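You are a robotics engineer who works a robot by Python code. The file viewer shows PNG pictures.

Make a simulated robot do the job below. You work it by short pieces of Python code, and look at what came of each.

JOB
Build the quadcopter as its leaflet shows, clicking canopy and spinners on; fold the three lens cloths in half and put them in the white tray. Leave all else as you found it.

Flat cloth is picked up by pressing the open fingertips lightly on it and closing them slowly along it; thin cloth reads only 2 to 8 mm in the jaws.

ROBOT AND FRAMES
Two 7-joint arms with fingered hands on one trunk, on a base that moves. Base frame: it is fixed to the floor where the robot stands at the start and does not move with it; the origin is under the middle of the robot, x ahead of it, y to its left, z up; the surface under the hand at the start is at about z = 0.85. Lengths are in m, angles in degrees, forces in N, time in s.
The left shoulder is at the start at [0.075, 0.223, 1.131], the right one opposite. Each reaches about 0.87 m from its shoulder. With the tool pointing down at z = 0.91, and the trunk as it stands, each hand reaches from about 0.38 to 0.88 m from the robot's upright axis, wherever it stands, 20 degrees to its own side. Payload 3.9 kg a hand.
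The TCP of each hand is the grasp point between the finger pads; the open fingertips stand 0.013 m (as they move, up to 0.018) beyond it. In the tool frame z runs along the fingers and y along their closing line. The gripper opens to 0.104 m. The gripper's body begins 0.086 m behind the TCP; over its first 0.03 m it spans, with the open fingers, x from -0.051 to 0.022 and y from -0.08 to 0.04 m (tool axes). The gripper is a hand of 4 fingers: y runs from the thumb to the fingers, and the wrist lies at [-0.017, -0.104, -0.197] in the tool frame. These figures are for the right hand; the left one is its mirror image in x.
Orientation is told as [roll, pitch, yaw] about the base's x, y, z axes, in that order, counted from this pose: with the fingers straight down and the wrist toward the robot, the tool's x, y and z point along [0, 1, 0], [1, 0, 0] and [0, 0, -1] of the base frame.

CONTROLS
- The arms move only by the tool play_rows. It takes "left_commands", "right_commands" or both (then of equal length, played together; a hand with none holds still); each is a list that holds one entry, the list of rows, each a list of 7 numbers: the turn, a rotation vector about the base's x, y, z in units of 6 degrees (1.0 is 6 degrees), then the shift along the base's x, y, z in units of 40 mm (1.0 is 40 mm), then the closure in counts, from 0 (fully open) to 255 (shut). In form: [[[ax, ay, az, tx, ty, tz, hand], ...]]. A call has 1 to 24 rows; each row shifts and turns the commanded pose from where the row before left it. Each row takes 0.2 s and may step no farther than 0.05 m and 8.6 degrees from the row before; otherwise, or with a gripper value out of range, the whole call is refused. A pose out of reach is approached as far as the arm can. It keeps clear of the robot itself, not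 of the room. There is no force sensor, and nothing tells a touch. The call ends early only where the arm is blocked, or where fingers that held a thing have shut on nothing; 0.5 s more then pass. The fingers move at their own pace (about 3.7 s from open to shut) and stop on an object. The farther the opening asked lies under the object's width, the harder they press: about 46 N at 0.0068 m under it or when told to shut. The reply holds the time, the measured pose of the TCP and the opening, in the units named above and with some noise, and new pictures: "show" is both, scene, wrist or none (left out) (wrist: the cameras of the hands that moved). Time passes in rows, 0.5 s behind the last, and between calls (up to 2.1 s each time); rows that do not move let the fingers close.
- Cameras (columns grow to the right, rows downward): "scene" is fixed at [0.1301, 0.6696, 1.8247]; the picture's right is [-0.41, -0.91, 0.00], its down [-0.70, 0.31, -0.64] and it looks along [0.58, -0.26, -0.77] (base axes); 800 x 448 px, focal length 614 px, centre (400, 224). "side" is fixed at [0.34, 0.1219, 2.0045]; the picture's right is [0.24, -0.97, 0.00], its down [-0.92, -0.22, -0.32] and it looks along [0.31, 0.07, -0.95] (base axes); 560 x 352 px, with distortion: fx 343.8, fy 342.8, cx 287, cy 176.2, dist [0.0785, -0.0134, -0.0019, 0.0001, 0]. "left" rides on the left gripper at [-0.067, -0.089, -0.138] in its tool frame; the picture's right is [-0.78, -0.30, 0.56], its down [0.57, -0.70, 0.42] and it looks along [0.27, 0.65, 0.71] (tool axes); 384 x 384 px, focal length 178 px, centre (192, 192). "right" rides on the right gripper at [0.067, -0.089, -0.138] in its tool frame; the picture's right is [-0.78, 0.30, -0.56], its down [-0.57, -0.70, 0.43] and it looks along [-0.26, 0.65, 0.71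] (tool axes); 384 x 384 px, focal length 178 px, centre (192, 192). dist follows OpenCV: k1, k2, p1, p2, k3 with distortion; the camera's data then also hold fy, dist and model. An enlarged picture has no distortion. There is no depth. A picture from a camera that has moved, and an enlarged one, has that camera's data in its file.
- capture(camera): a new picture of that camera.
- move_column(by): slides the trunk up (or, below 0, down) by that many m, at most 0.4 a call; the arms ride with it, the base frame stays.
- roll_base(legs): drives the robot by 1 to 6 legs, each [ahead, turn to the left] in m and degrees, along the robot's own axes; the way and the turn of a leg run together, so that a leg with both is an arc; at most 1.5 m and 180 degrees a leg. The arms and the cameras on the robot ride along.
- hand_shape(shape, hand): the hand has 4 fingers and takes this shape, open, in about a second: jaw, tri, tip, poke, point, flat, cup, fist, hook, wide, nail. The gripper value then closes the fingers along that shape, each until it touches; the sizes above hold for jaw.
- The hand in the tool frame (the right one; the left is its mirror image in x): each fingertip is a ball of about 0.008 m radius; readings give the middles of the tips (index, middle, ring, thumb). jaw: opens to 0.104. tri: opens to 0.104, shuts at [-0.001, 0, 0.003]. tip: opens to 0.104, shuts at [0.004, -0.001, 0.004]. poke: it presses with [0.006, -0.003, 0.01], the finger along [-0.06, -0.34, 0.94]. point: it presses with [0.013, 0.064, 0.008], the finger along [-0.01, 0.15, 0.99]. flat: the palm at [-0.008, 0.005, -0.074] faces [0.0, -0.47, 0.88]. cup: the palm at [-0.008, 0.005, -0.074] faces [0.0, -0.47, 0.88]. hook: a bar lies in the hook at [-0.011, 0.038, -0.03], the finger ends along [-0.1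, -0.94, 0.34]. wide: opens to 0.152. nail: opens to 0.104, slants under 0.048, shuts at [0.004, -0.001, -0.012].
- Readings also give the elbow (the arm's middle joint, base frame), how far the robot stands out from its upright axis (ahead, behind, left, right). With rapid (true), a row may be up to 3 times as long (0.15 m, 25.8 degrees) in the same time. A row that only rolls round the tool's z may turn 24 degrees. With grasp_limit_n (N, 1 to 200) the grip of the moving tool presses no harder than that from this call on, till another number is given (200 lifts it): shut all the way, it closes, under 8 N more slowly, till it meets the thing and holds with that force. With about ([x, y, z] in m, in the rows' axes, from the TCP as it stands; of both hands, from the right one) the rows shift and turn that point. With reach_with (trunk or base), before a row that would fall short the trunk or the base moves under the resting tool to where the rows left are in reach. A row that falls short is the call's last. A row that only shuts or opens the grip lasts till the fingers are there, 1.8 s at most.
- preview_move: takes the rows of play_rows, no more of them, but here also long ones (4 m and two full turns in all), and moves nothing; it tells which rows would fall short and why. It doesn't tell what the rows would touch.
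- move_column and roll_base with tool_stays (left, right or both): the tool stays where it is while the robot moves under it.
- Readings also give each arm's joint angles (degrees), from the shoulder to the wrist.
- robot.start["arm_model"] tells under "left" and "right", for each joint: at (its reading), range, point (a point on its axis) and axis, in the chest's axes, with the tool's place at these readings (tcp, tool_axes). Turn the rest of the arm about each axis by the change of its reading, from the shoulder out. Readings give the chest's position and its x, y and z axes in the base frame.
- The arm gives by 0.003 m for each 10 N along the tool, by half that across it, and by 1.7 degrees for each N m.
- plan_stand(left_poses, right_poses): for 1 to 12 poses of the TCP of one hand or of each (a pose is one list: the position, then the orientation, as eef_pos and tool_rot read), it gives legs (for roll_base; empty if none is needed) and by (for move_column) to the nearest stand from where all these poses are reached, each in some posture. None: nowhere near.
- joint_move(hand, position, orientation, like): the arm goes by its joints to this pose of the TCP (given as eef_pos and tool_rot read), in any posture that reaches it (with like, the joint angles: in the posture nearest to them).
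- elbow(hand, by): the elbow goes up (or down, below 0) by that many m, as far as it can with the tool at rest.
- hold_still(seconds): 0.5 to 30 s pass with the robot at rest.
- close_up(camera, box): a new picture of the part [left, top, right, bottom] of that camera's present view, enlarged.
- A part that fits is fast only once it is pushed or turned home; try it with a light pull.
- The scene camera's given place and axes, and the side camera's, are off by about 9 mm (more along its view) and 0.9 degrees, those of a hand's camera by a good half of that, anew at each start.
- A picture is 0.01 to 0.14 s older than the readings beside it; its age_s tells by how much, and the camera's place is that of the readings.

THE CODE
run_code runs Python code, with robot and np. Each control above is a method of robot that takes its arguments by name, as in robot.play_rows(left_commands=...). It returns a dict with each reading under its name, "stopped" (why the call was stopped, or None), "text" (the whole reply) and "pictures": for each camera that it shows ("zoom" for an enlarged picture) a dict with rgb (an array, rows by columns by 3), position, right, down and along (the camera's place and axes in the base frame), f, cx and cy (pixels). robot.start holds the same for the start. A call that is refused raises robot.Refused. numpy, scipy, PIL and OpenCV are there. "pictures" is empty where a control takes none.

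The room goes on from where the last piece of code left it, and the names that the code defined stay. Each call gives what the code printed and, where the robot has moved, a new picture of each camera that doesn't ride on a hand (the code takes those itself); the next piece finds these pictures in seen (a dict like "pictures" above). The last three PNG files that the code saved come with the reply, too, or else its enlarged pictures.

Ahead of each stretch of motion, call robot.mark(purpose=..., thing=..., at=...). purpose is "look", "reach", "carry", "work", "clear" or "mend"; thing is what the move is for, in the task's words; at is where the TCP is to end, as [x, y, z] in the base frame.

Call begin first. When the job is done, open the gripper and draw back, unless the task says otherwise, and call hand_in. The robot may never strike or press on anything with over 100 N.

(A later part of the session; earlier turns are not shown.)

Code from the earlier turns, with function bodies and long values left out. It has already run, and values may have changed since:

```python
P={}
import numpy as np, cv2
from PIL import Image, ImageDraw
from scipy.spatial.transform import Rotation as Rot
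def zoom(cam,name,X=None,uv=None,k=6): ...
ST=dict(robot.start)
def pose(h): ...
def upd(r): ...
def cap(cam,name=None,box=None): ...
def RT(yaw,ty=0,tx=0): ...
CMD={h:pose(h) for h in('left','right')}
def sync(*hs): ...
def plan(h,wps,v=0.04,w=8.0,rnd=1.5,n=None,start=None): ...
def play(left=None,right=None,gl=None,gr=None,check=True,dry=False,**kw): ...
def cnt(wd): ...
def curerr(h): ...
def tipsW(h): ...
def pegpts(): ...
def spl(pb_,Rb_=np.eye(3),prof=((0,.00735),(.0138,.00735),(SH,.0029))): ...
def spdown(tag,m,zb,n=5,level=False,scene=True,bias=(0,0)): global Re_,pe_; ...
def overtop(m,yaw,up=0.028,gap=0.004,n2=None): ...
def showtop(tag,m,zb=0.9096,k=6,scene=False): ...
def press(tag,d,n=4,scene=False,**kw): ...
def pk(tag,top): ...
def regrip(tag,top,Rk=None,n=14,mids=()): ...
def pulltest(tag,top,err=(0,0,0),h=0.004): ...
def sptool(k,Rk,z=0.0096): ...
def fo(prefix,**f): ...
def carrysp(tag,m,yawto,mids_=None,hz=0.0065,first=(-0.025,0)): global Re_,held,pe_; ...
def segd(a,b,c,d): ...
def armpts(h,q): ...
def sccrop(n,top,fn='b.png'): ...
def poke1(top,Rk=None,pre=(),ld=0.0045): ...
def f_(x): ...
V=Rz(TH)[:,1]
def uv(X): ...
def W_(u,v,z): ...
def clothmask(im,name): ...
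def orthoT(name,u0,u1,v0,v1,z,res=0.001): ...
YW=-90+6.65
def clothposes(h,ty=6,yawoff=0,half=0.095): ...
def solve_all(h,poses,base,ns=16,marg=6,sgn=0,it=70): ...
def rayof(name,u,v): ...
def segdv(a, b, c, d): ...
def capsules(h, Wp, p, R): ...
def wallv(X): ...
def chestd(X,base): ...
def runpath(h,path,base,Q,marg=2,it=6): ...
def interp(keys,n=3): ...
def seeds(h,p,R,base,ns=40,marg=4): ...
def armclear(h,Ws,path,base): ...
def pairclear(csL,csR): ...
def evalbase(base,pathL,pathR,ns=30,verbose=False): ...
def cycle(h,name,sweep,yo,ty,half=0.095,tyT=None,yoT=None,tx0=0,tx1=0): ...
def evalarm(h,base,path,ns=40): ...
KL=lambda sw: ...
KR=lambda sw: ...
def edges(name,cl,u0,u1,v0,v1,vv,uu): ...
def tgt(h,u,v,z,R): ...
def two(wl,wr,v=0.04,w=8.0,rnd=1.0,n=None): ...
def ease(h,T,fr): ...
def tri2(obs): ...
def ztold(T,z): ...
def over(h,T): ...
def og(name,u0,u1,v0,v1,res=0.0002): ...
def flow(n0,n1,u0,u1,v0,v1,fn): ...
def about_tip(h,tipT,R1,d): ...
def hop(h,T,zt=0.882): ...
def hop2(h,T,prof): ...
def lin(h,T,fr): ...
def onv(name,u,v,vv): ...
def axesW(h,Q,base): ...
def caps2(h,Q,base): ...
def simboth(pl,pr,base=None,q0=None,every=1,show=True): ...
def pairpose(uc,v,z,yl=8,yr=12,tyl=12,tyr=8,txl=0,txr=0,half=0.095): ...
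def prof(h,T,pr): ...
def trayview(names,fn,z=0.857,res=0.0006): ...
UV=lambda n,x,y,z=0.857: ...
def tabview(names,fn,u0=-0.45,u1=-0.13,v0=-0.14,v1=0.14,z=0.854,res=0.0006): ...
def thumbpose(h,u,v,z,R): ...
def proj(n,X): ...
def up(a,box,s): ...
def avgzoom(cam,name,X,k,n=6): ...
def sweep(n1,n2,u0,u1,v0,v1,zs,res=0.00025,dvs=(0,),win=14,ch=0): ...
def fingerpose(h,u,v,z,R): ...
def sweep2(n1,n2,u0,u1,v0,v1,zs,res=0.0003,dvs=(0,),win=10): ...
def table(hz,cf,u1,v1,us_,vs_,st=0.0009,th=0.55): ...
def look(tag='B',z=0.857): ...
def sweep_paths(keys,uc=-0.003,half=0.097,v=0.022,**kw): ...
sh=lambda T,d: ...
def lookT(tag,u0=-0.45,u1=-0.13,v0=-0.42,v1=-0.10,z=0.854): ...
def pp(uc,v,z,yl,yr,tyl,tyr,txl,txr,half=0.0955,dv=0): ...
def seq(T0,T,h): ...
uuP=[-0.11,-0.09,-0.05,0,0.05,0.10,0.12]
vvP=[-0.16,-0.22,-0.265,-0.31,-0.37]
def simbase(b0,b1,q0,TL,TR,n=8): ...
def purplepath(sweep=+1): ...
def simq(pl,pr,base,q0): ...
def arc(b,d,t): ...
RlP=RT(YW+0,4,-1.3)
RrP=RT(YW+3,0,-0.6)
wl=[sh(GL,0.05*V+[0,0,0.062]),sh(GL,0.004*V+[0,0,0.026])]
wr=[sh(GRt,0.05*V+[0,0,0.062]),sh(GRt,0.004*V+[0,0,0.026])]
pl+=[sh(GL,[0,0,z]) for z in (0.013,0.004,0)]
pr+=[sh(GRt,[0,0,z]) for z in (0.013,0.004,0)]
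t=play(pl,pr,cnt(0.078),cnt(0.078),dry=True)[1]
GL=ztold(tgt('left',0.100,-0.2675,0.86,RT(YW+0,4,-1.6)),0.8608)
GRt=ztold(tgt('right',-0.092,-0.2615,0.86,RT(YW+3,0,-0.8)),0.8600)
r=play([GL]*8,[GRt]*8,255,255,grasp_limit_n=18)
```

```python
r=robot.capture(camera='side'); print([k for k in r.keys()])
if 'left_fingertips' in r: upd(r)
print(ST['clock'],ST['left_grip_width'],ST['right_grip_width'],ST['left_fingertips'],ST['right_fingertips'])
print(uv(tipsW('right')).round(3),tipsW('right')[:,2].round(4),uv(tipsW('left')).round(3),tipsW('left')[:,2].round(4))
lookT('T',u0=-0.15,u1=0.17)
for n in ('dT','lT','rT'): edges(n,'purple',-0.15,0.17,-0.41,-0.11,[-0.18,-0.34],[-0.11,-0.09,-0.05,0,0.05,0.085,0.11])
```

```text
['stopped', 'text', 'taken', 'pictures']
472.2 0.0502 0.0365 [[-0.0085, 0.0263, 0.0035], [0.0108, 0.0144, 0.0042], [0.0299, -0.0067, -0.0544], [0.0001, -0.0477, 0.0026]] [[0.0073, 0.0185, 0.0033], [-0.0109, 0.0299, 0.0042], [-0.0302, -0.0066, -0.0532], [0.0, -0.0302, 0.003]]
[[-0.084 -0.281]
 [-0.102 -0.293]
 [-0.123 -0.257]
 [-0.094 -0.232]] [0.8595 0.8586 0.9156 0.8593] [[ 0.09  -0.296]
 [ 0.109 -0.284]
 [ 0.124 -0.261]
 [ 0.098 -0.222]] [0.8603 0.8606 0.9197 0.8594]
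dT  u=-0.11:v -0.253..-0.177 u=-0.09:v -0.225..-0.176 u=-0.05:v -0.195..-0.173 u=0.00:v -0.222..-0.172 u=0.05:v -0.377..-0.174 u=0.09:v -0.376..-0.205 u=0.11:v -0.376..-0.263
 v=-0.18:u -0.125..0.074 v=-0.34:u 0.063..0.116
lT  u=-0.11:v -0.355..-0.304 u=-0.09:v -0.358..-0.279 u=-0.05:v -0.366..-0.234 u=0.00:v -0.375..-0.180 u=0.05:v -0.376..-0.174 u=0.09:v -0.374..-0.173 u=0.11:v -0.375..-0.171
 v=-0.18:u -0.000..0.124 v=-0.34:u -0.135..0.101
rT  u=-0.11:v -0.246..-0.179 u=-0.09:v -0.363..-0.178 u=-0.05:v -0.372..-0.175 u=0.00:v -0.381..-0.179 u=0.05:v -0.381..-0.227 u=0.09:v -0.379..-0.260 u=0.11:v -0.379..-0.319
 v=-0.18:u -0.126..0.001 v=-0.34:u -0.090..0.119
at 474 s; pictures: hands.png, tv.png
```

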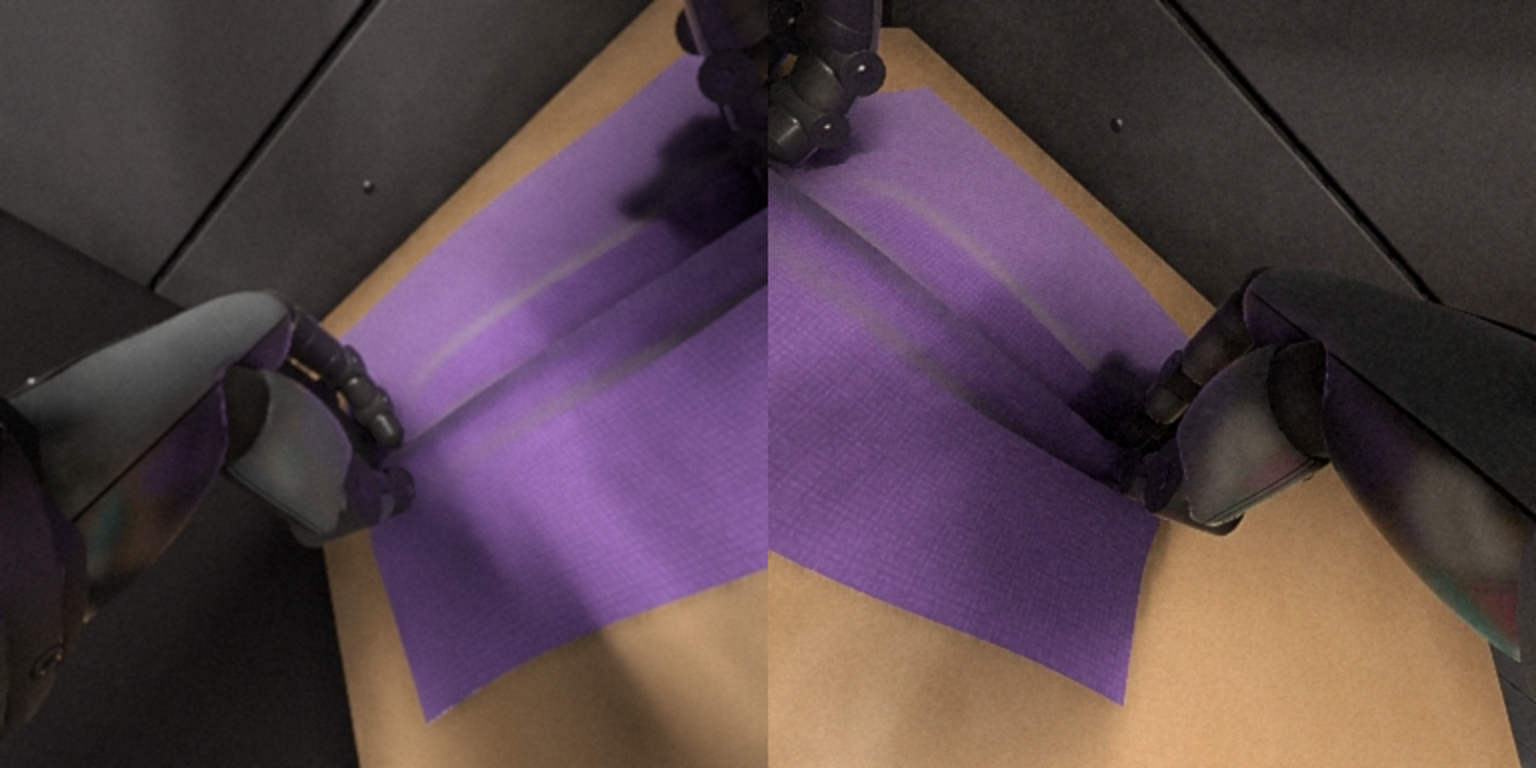

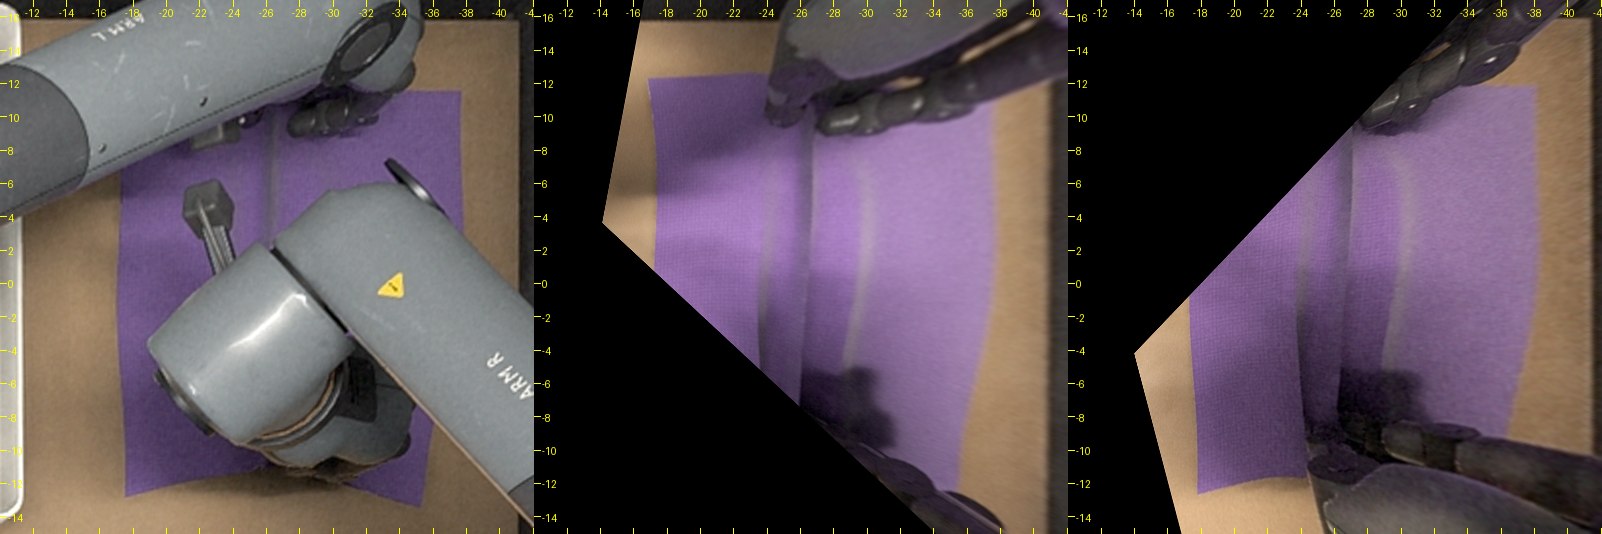

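```python
r=upd(robot.hold_still(seconds=0.5))
print(ST['clock'],ST['left_grip_width'],ST['right_grip_width'],ST['left_fingertips'],ST['right_fingertips'])
print(uv(tipsW('right')).round(3),tipsW('right')[:,2].round(4),uv(tipsW('left')).round(3),tipsW('left')[:,2].round(4))
for h in('left','right'): p,R=pose(h); print(h,((p-CMD[h][0])*1000).round(1),np.degrees(Rot.from_matrix(R@CMD[h][1].T).as_rotvec()).round(2))
cap('right','rLz',[130,180,230,280]); cap('left','lLz',[150,180,250,280]); cap('left','lLz2',[284,30,384,130]); cap('right','rLz2',[0,30,100,130])
a=np.concatenate([np.concatenate([P['lLz']['rgb'],P['rLz']['rgb']],1),np.concatenate([P['lLz2']['rgb'],P['rLz2']['rgb']],1)],0)
Image.fromarray(np.clip(255*(a/255.)**0.7,0,255).astype('uint8')).resize((1152,1152),Image.BICUBIC).save('/tmp/a.png')
cap('left','lT'); cap('right','rT')
for n in ('lT','rT'): edges(n,'purple',-0.15,0.17,-0.41,-0.11,[-0.18,-0.34],[-0.11,-0.09,-0.05,0,0.05,0.085,0.11])
```

```text
474.1 0.0065 0.0062 [[-0.0072, 0.0007, 0.0002], [0.0112, -0.0064, 0.0001], [0.0298, -0.006, -0.0628], [-0.0007, -0.0165, 0.0005]] [[0.0071, 0.0023, 0.0036], [-0.0116, 0.0098, 0.0002], [-0.03, -0.0067, -0.0632], [0.0002, -0.0119, 0.0015]]
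[[-0.085 -0.263]
 [-0.103 -0.272]
 [-0.123 -0.256]
 [-0.093 -0.25 ]] [0.8584 0.8618 0.9251 0.8604] [[ 0.092 -0.268]
 [ 0.111 -0.261]
 [ 0.124 -0.259]
 [ 0.099 -0.25 ]] [0.8614 0.8627 0.9267 0.8611]
left [-0.6  0.5  1.9] [ 0.04 -0.24  0.  ]
right [-0.2  0.1  1.6] [ 0.36 -0.05  0.05]
lT  u=-0.11:v -0.355..-0.301 u=-0.09:v -0.357..-0.278 u=-0.05:v -0.366..-0.234 u=0.00:v -0.375..-0.180 u=0.05:v -0.375..-0.176 u=0.09:v -0.374..-0.176 u=0.11:v -0.374..-0.173
 v=-0.18:u -0.000..0.123 v=-0.34:u -0.131..0.101
rT  u=-0.11:v -0.247..-0.179 u=-0.09:v -0.363..-0.179 u=-0.05:v -0.371..-0.176 u=0.00:v -0.380..-0.180 u=0.05:v -0.381..-0.228 u=0.09:v -0.379..-0.261 u=0.11:v -0.380..-0.313
 v=-0.18:u -0.126..-0.000 v=-0.34:u -0.094..0.120
at 474 s; pictures: scene, side, a.png
```

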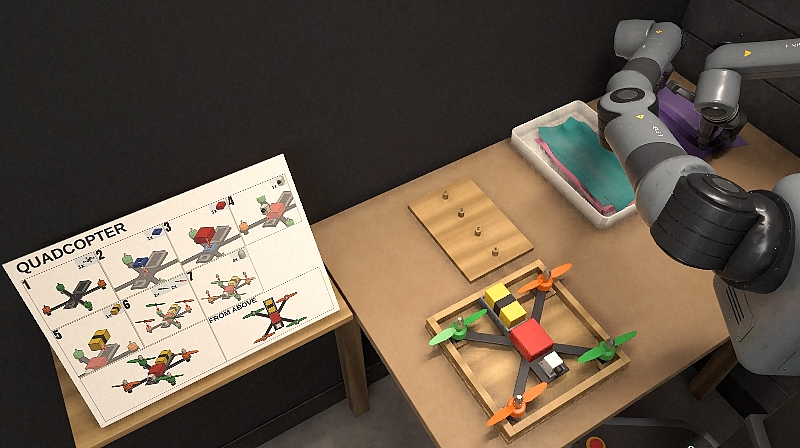

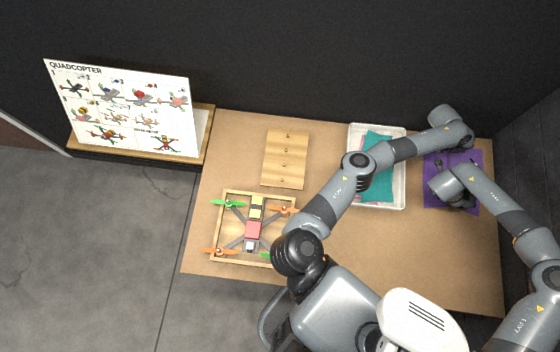

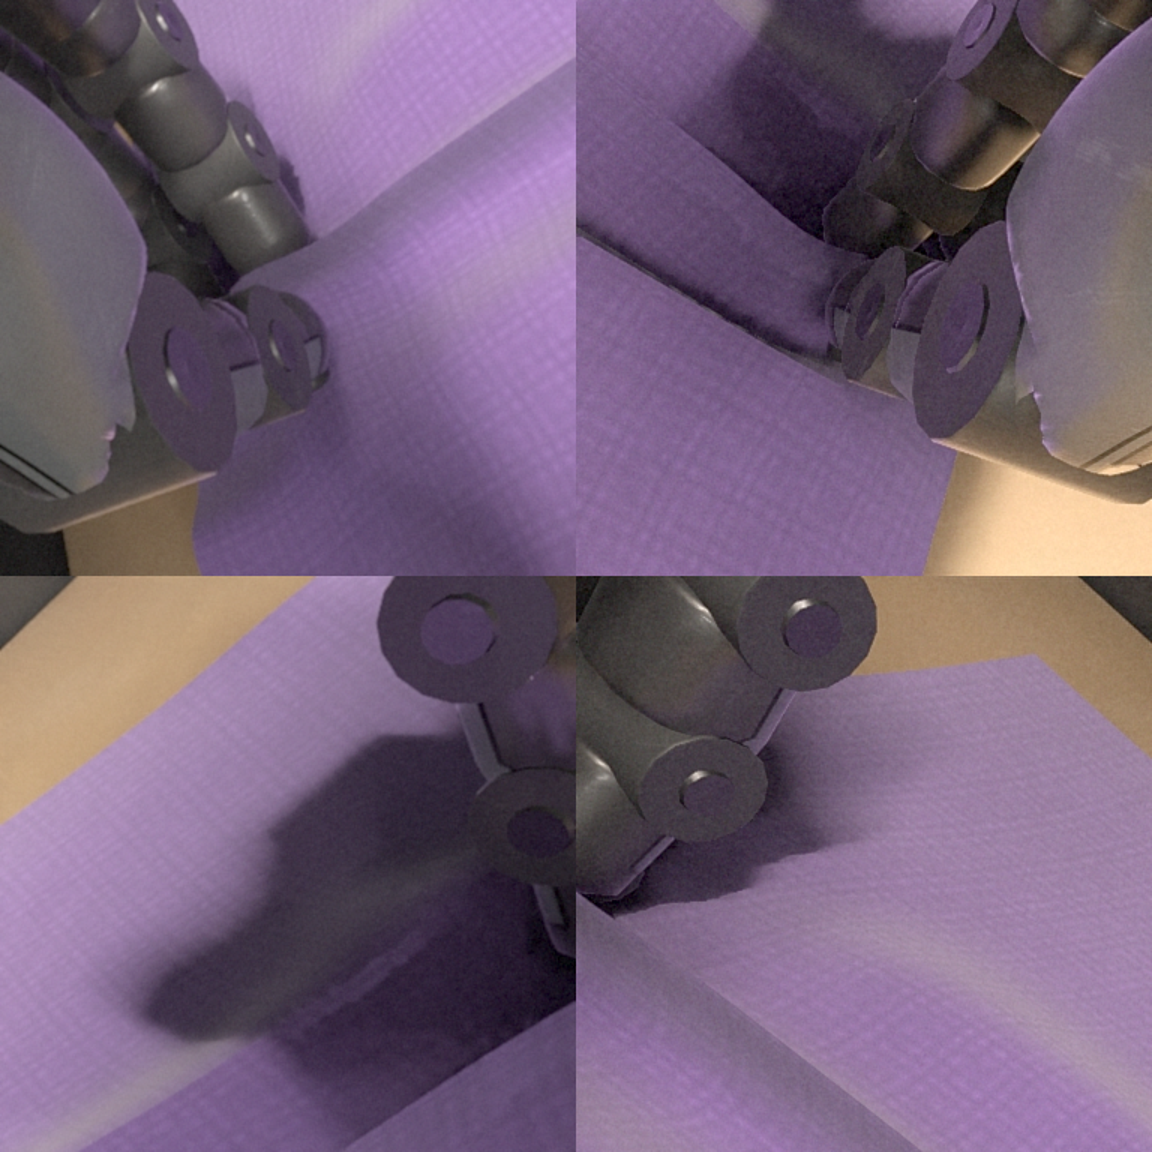

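```python
Ta=ztold(tgt('left',0.100,-0.2680,0.86,RT(YW+0,3.5,-5.5)),0.8665)
Tb=ztold(tgt('left',0.100,-0.2715,0.86,RT(YW+0,3,-6.5)),0.8680)
Tc=ztold(tgt('left',0.100,-0.2720,0.86,RT(YW+0,3,-0.8)),0.8618)
pl=prof('left',Ta,[(0.6,0.7),(1,1)])+plan('left',[Tb],start=Ta,n=4)
pl+=plan('left',[Tc],start=Tb,n=3)
g=[255,255]+[cnt(0.027)]*7
simboth(pl,[CMD['right']]*len(pl),show=False)
robot.mark(purpose='work',thing='purple lens cloth',at=[float(x) for x in Tc[0]])
g=[cnt(0.012)]+[cnt(0.027)]*8
r=play(pl,None,g,None); print(r['stopped'])
if r['stopped']: sync()
print(uv(tipsW('left')).round(3),tipsW('left')[:,2].round(4))
lookT('U',u0=-0.15,u1=0.17)
for n in ('lU','rU'): edges(n,'purple',-0.15,0.17,-0.41,-0.11,[-0.18,-0.34],[-0.11,-0.09,-0.05,0,0.05,0.085,0.11])
```

```text
min pair 0.028 wallL 0.018 wallR 0.058 ok True True
left pos [0.9628, -0.3362, 0.8641] rot [2.5, -2.0, -82.3] w 0.0286 elb [0.6859, -0.0101, 1.1301] q [72.6, 17.5, -58.3, 32.7, 91.5, -49.4, -39.6]
   lag mm [-0.7  0.3  2.3] deg [-0.07 -0.14  0.09] tips [-0.0093, 0.0213, 0.004] [0.0008, -0.0231, 0.0031]
None
[[ 0.09  -0.293]
 [ 0.111 -0.293]
 [ 0.126 -0.263]
 [ 0.1   -0.248]] [0.8594 0.8608 0.9195 0.8602]
lU  u=-0.11:v -0.355..-0.301 u=-0.09:v -0.357..-0.282 u=-0.05:v -0.366..-0.237 u=0.00:v -0.375..-0.183 u=0.05:v -0.376..-0.177 u=0.09:v -0.374..-0.175 u=0.11:v -0.308..-0.173
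 v=-0.18:u 0.003..0.118 v=-0.34:u -0.139..0.096
rU  u=-0.11:v -0.283..-0.181 u=-0.09:v -0.363..-0.180 u=-0.05:v -0.372..-0.177 u=0.00:v -0.381..-0.180 u=0.05:v -0.381..-0.228 u=0.09:v -0.379..-0.261 u=0.11:v -0.380..-0.285
 v=-0.18:u -0.098..-0.000 v=-0.34:u -0.094..0.106
at 476 s; pictures: scene, side, hands.png, tv.png
```

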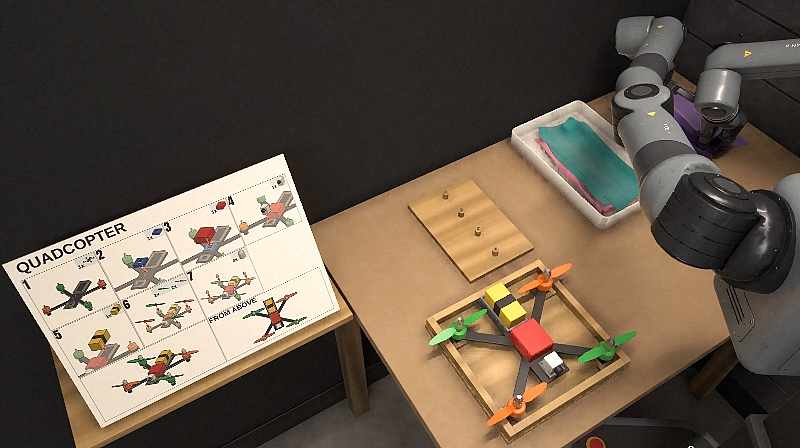

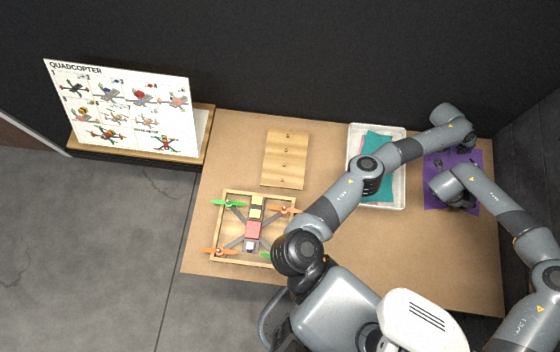

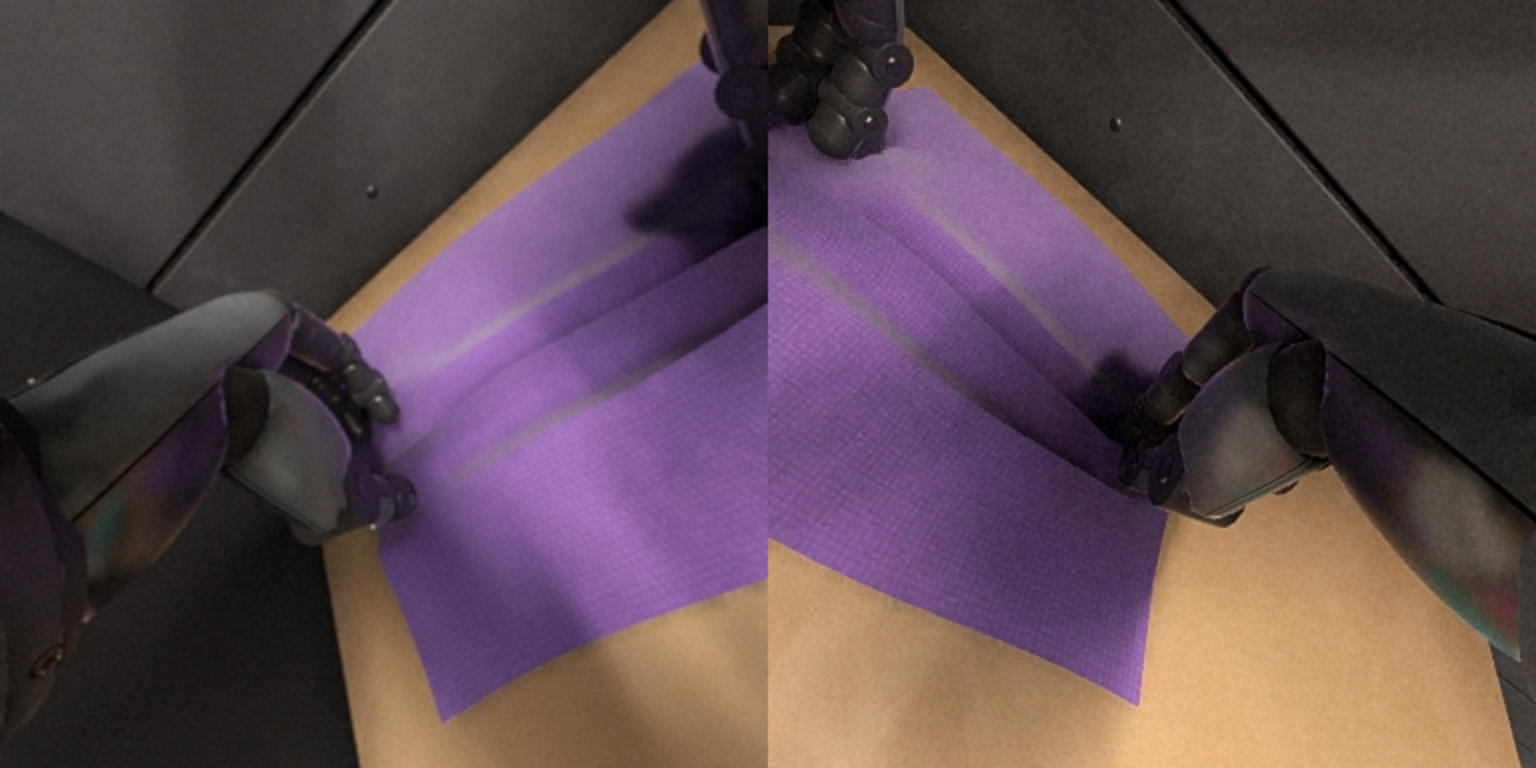

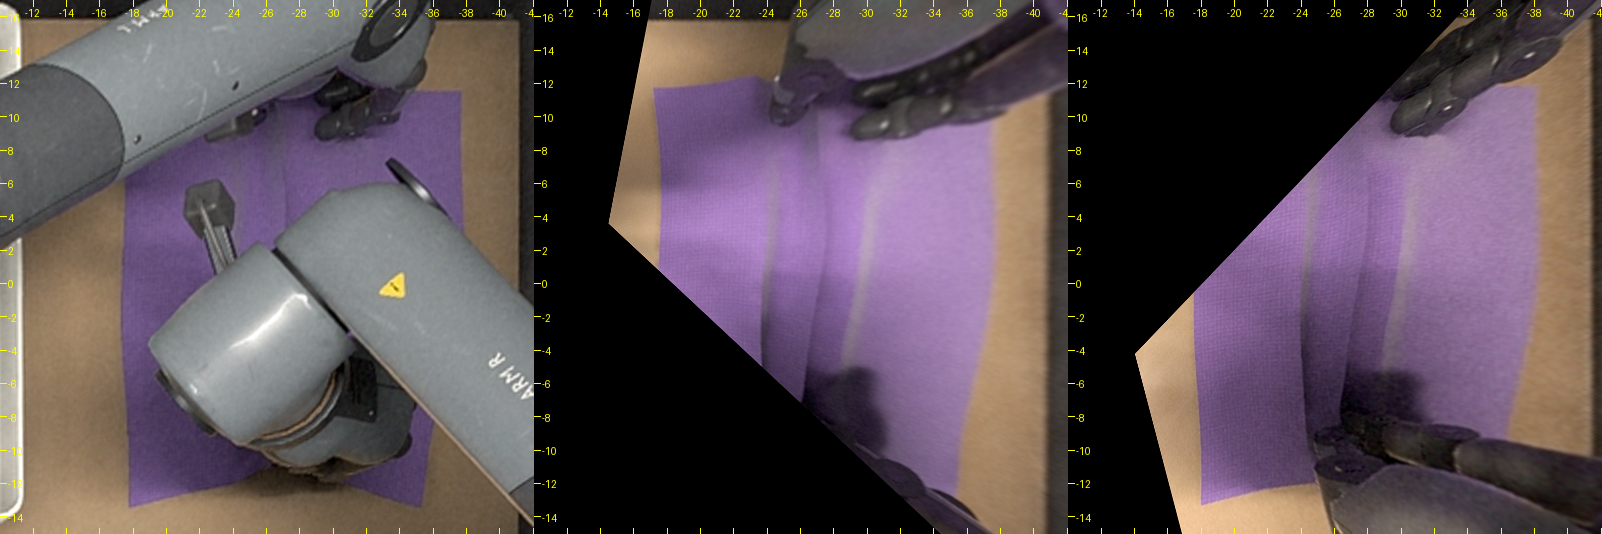

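```python
Td=ztold(tgt('left',0.100,-0.2650,0.86,RT(YW+0,3,-0.8)),0.8616)
pl=plan('left',[Td],n=6)+[Td]*2
r=play(pl,None,255,None,grasp_limit_n=18); print(r['stopped'])
if r['stopped']: sync()
print(ST['right_fingertips'],uv(tipsW('left')).round(3),tipsW('left')[:,2].round(4),uv(tipsW('right')).round(3))
lookT('V',u0=-0.15,u1=0.17)
for n in ('lV','rV'): edges(n,'purple',-0.15,0.17,-0.41,-0.11,[-0.18,-0.34],[-0.11,-0.09,-0.05,0,0.05,0.085,0.11])
```

```text
left pos [0.9618, -0.3313, 0.8647] rot [2.5, -2.2, -82.4] w 0.0 elb [0.6919, 0.0049, 1.125] q [71.0, 20.4, -58.9, 38.1, 90.4, -49.0, -37.0]
   lag mm [-1.2 -1.4  3.1] deg [-0.24 -0.13 -0.06] tips [-0.0072, 0.0041, 0.0051] [-0.0013, -0.0125, 0.0031]
None
[[0.0074, 0.0024, 0.004], [-0.0109, 0.0083, 0.0], [-0.0302, -0.0049, -0.0636], [-0.0017, -0.0093, 0.002]] [[ 0.092 -0.271]
 [ 0.11  -0.267]
 [ 0.125 -0.262]
 [ 0.098 -0.254]] [0.8587 0.86   0.9304 0.8607] [[-0.085 -0.263]
 [-0.103 -0.27 ]
 [-0.123 -0.257]
 [-0.095 -0.252]]
lV  u=-0.11:v -0.357..-0.301 u=-0.09:v -0.358..-0.280 u=-0.05:v -0.366..-0.232 u=0.00:v -0.374..-0.178 u=0.05:v -0.373..-0.177 u=0.09:v -0.370..-0.178 u=0.11:v -0.368..-0.176
 v=-0.18:u -0.002..0.117 v=-0.34:u -0.138..0.102
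rV  u=-0.11:v -0.282..-0.181 u=-0.09:v -0.363..-0.180 u=-0.05:v -0.371..-0.177 u=0.00:v -0.379..-0.180 u=0.05:v -0.378..-0.228 u=0.09:v -0.375..-0.261 u=0.11:v -0.370..-0.285
 v=-0.18:u -0.094..-0.000 v=-0.34:u -0.095..0.123
at 480 s; pictures: scene, side, hands.png, tv.png
```

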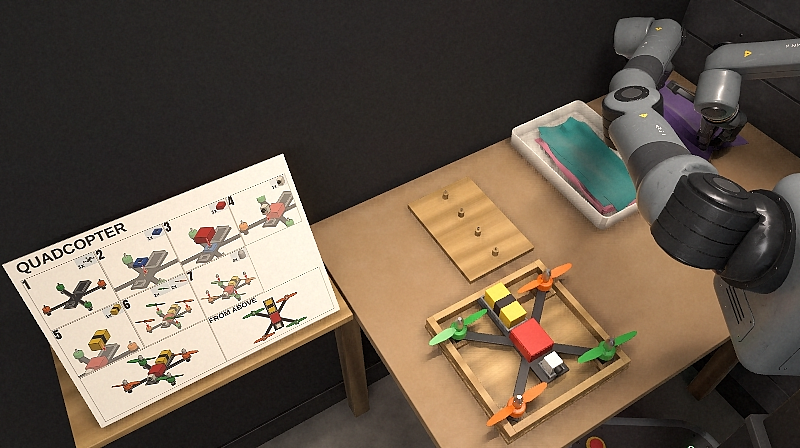

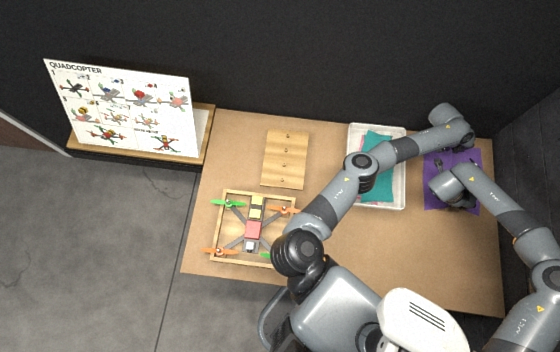

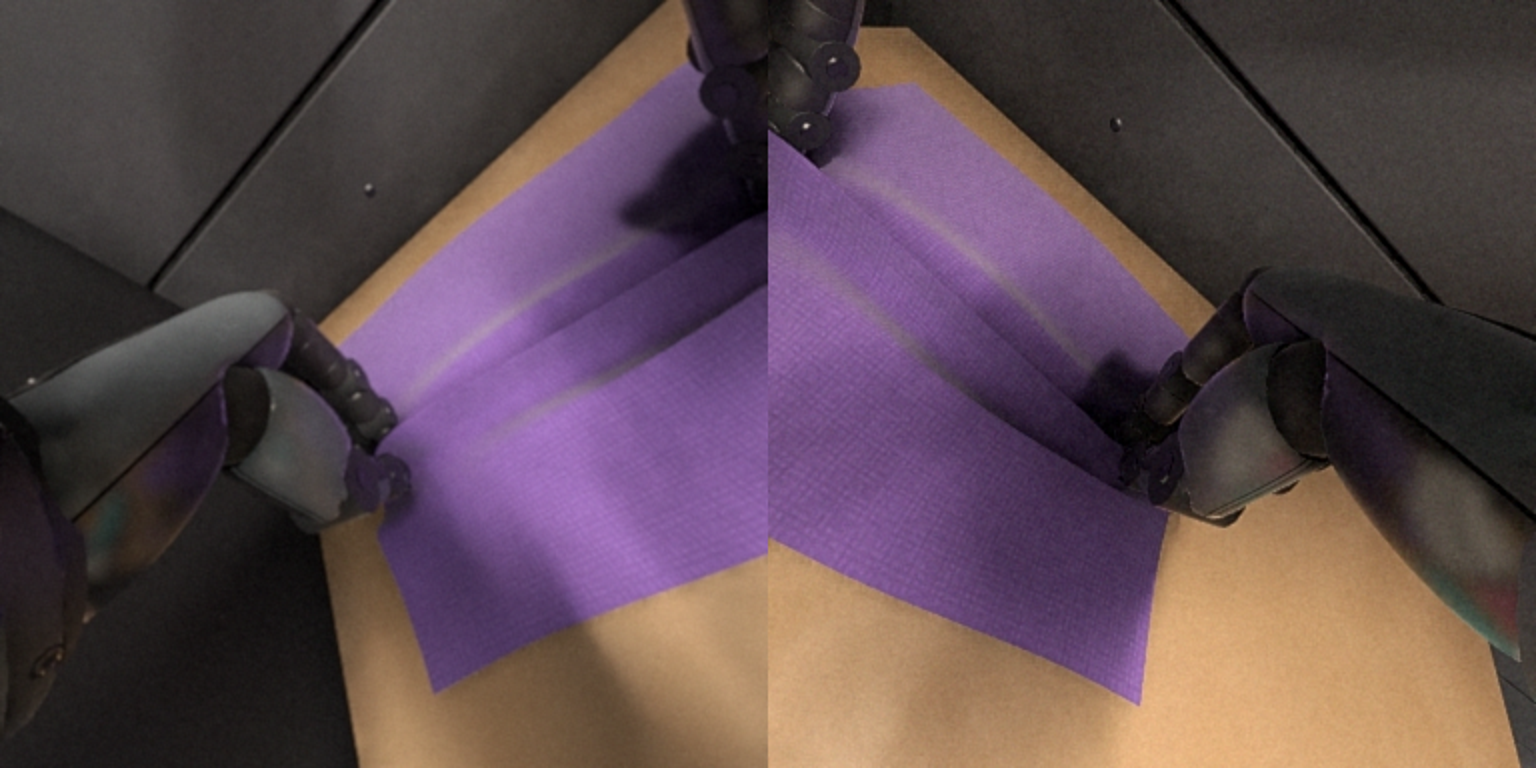

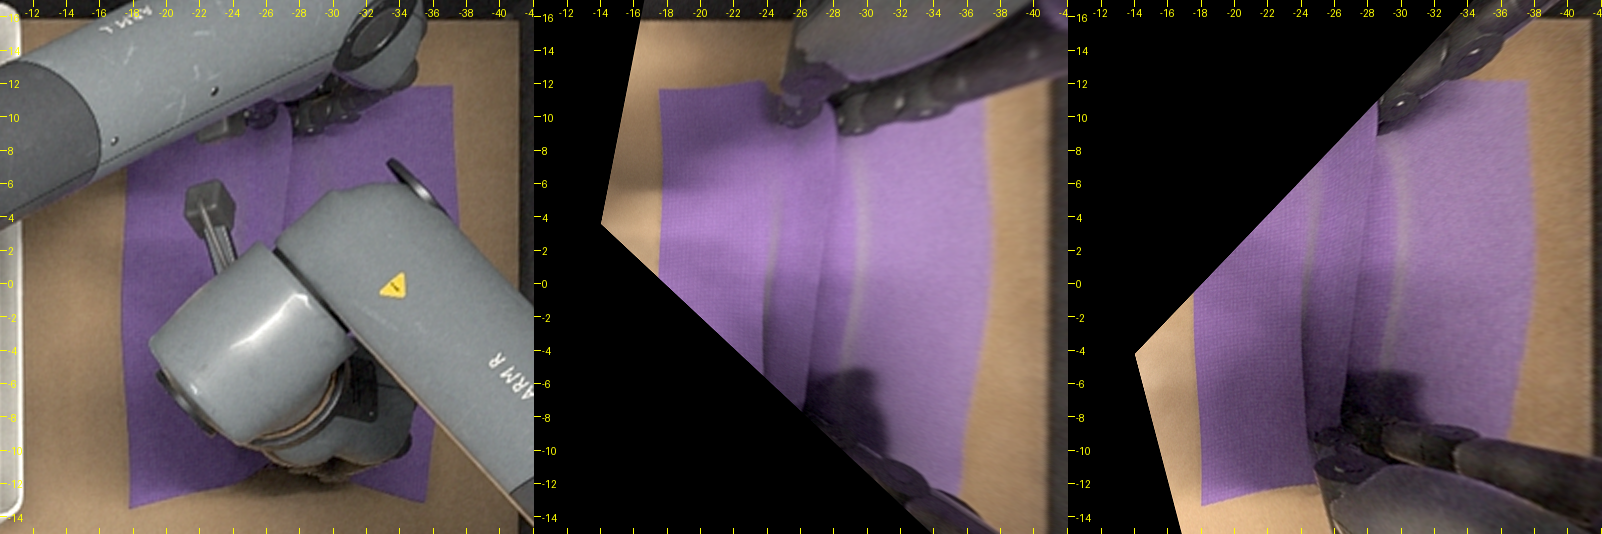

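```python
sp=np.linalg.norm(pose('left')[0]-pose('right')[0]); print(sp)
keys=[pp(0.004,-0.261,0.885,0,3,4,0,-1,-1,half=0.096,dv=-0.004),pp(0.003,-0.24,0.935,2,5,6,2,-1,-1,half=0.096,dv=-0.004),pp(0.001,-0.185,1.012,4,8,8,4,0,1,half=0.096,dv=-0.002),pp(0.0,-0.10,1.025,6,10,9,5,2,4,half=0.096),pp(0.0,-0.072,1.01,6,10,9,5,2,4,half=0.096)]
PL_,PR_=two([k[0] for k in keys],[k[1] for k in keys],v=0.03,rnd=1.5)
print(len(PL_)); simboth(PL_,PR_,every=3); t=play(PL_,PR_,255,255,dry=True)[1]; print(t[:100])
print([round(float(np.linalg.norm(a[0]-b_[0])),4) for a,b_ in zip(PL_,PR_)])
if t.startswith('every'):
    robot.mark(purpose='carry',thing='purple lens cloth',at=[float(x) for x in PR_[-1][0]])
    r=play(PL_[:3],PR_[:3],255,255); print(r['stopped']); lookT('W',u0=-0.15,u1=0.17)
```

```text
0.19535984746103788
12
0 L [ 0.104 -0.263  0.87 ] [ 71  21 -59  40  90 -49 -36] True w 0.018 | R [  97   27 -108   73 -104   80  -57] True w 0.056 | pair 0.029
3 L [ 0.103 -0.235  0.945] [ 70  38 -62  66  83 -51 -17] True w 0.023 | R [ 105   32 -104   81 -101   84  -57] True w 0.053 | pair 0.027
6 L [ 0.101 -0.182  1.009] [ 71  51 -59  83  82 -56 -10] True w 0.027 | R [111  33 -99  86 -97  88 -57] True w 0.063 | pair 0.028
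9 L [ 0.1   -0.1    1.022] [ 65  65 -56  97  84 -58  -8] True w 0.030 | R [113  25 -94  84 -93  90 -53] True w 0.097 | pair 0.028
11 L [ 0.1   -0.07   1.011] [ 62  70 -55 101  85 -56  -9] True w 0.030 | R [113  21 -94  82 -93  90 -50] True w 0.116 | pair 0.028
min pair 0.026 wallL 0.018 wallR 0.053 ok True True
every row is in reach
left fingertips at the last pose, as now bent (base frame): [[0.931, -0.144, 1
[0.196, 0.1959, 0.1959, 0.1959, 0.1958, 0.1958, 0.1958, 0.1958, 0.1958, 0.1958, 0.1958, 0.1958]
left pos [0.9597, -0.3155, 0.9209] rot [4.6, -2.0, -81.1] w 0.0 elb [0.7149, 0.0618, 1.1451] q [71.4, 33.4, -63.3, 59.6, 86.4, -49.3, -21.7]
   lag mm [-0.7 -0.2  0.7] deg [ 0.08  0.16 -0.12] tips [-0.0072, 0.0041, 0.0051] [-0.0013, -0.0125, 0.0031]
right pos [0.765, -0.3331, 0.9186] rot [1.6, -0.7, -78.6] w 0.0027 elb [0.4861, -0.419, 1.2777] q [102.5, 30.7, -105.3, 79.3, -102.4, 82.2, -56.5]
   lag mm [-0.3 -0.4  0.1] deg [ 0.18 -0.22  0.1 ] tips [0.0074, 0.0024, 0.004] [-0.0032, -0.0087, 0.0008]
None
at 482 s; pictures: scene, side, hands.png, tv.png
```

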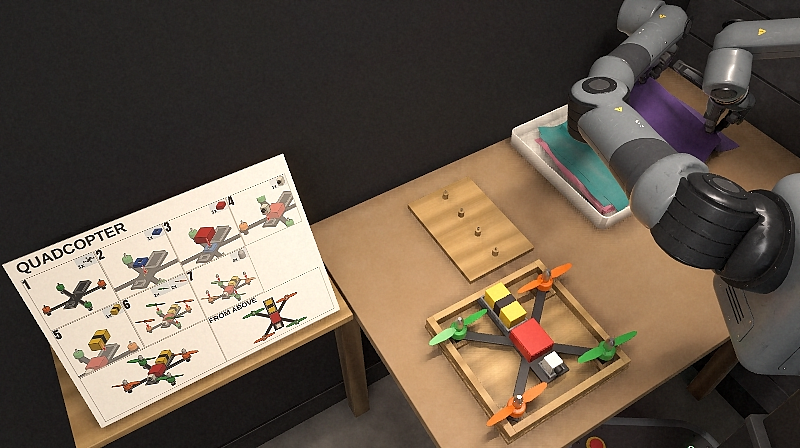

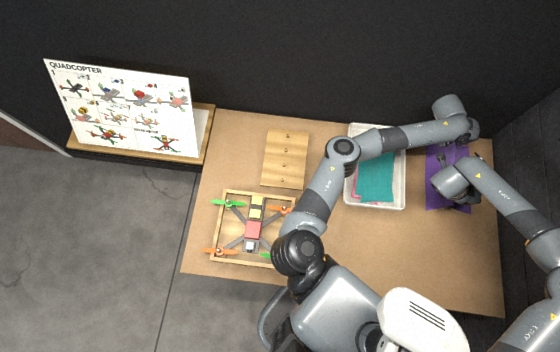

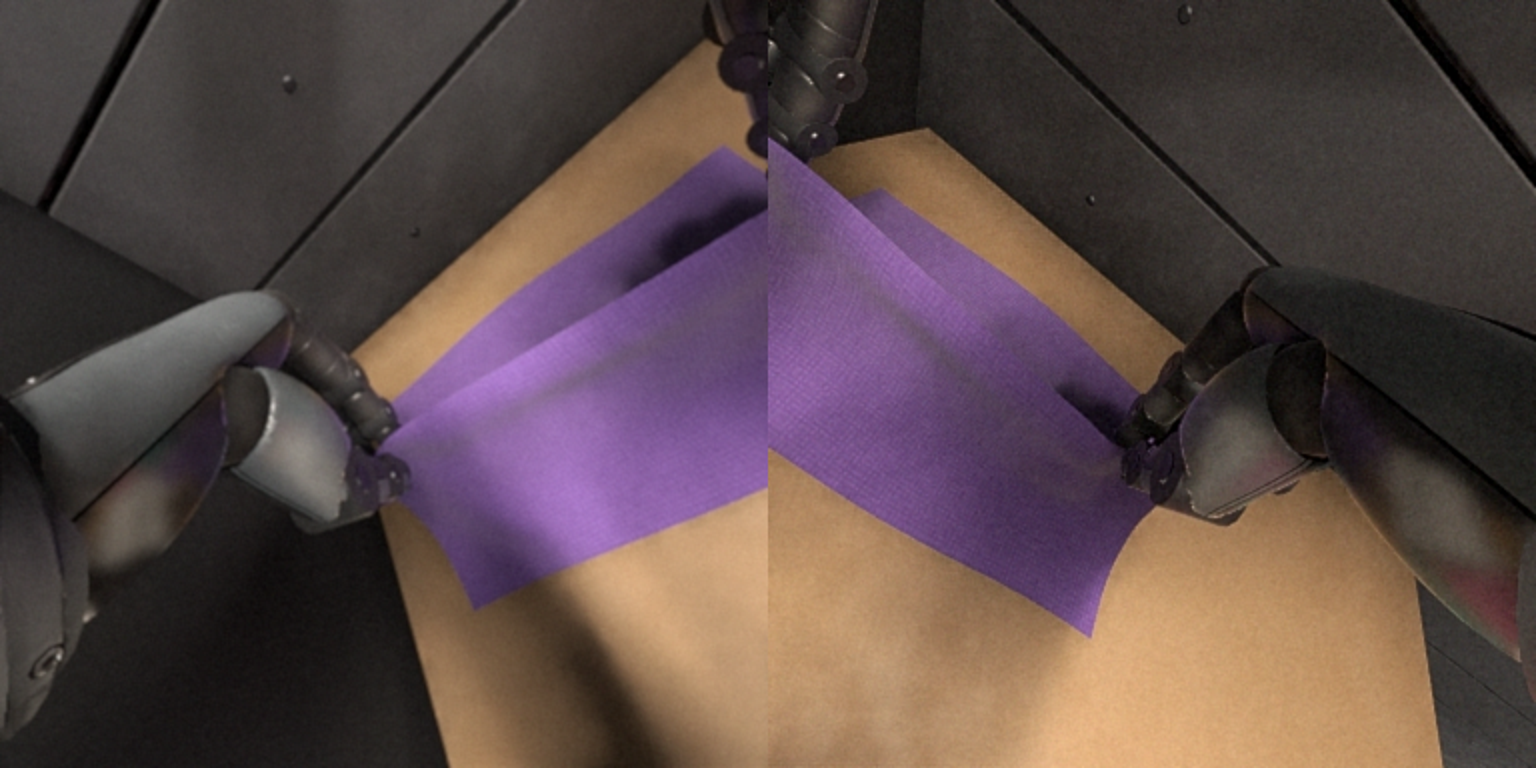

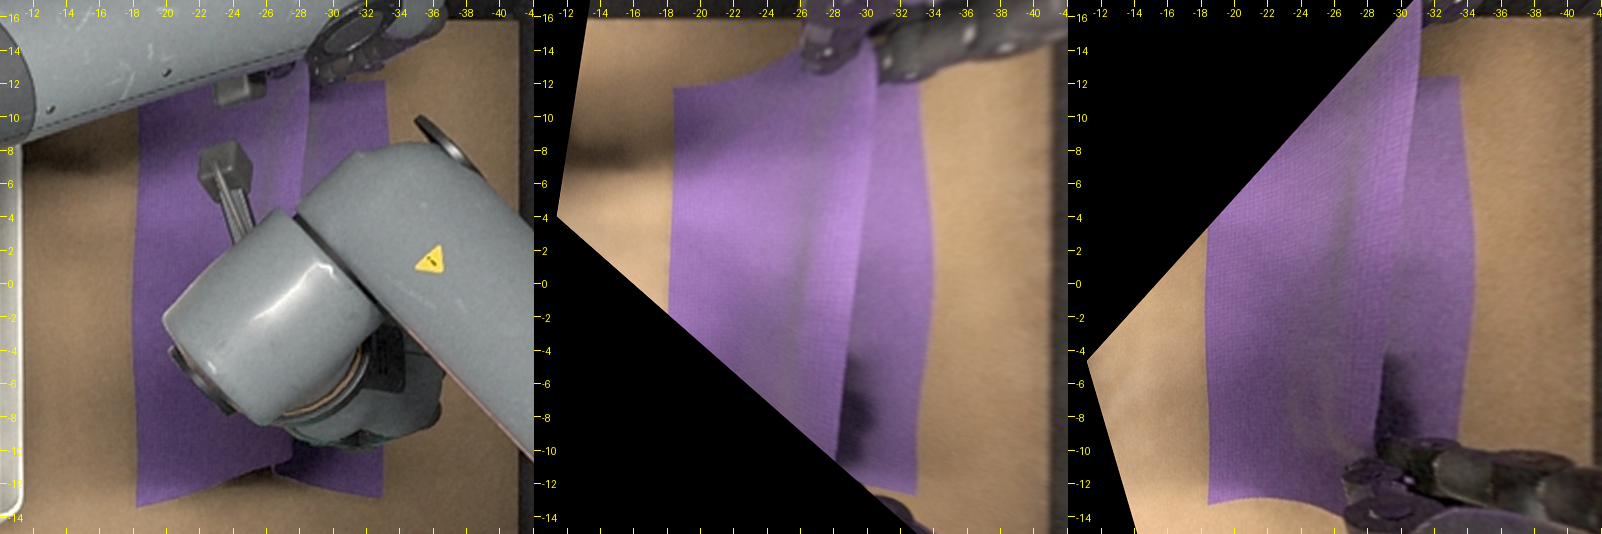

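```python
r=play(PL_[3:],PR_[3:],255,255); print(r['stopped'])
cap('right','rO'); cap('left','lO'); cap('right','rOz',[0,100,230,330]); cap('left','lOz',[154,100,384,330])
Image.fromarray(np.concatenate([P['lOz']['rgb'],P['rOz']['rgb']],1)).resize((1536,768)).save('/tmp/hands.png')
zoom('scene','sE',X=W_(0,-0.06,0.93),k=3); Image.fromarray(P['sE']['rgb']).save('/tmp/a.png')
```

```text
left pos [0.9352, -0.1388, 1.0123] rot [8.2, 0.7, -76.5] w 0.0 elb [0.696, 0.2449, 1.1981] q [63.1, 71.2, -57.0, 101.6, 86.5, -54.6, -8.8]
   lag mm [-1.2 -0.3  1.7] deg [-0.26  0.02 -0.1 ] tips [-0.0072, 0.0041, 0.0051] [-0.0013, -0.0125, 0.0031]
right pos [0.741, -0.1594, 1.0096] rot [5.1, 4.2, -73.0] w 0.0027 elb [0.5021, -0.3529, 1.32] q [112.7, 21.0, -93.5, 82.7, -92.9, 90.6, -49.6]
   lag mm [-0.8  0.1 -0. ] deg [ 0.07 -0.07  0.04] tips [0.0074, 0.0024, 0.004] [-0.0016, -0.0076, 0.0006]
None
at 485 s; pictures: scene, side, hands.png, a.png
```

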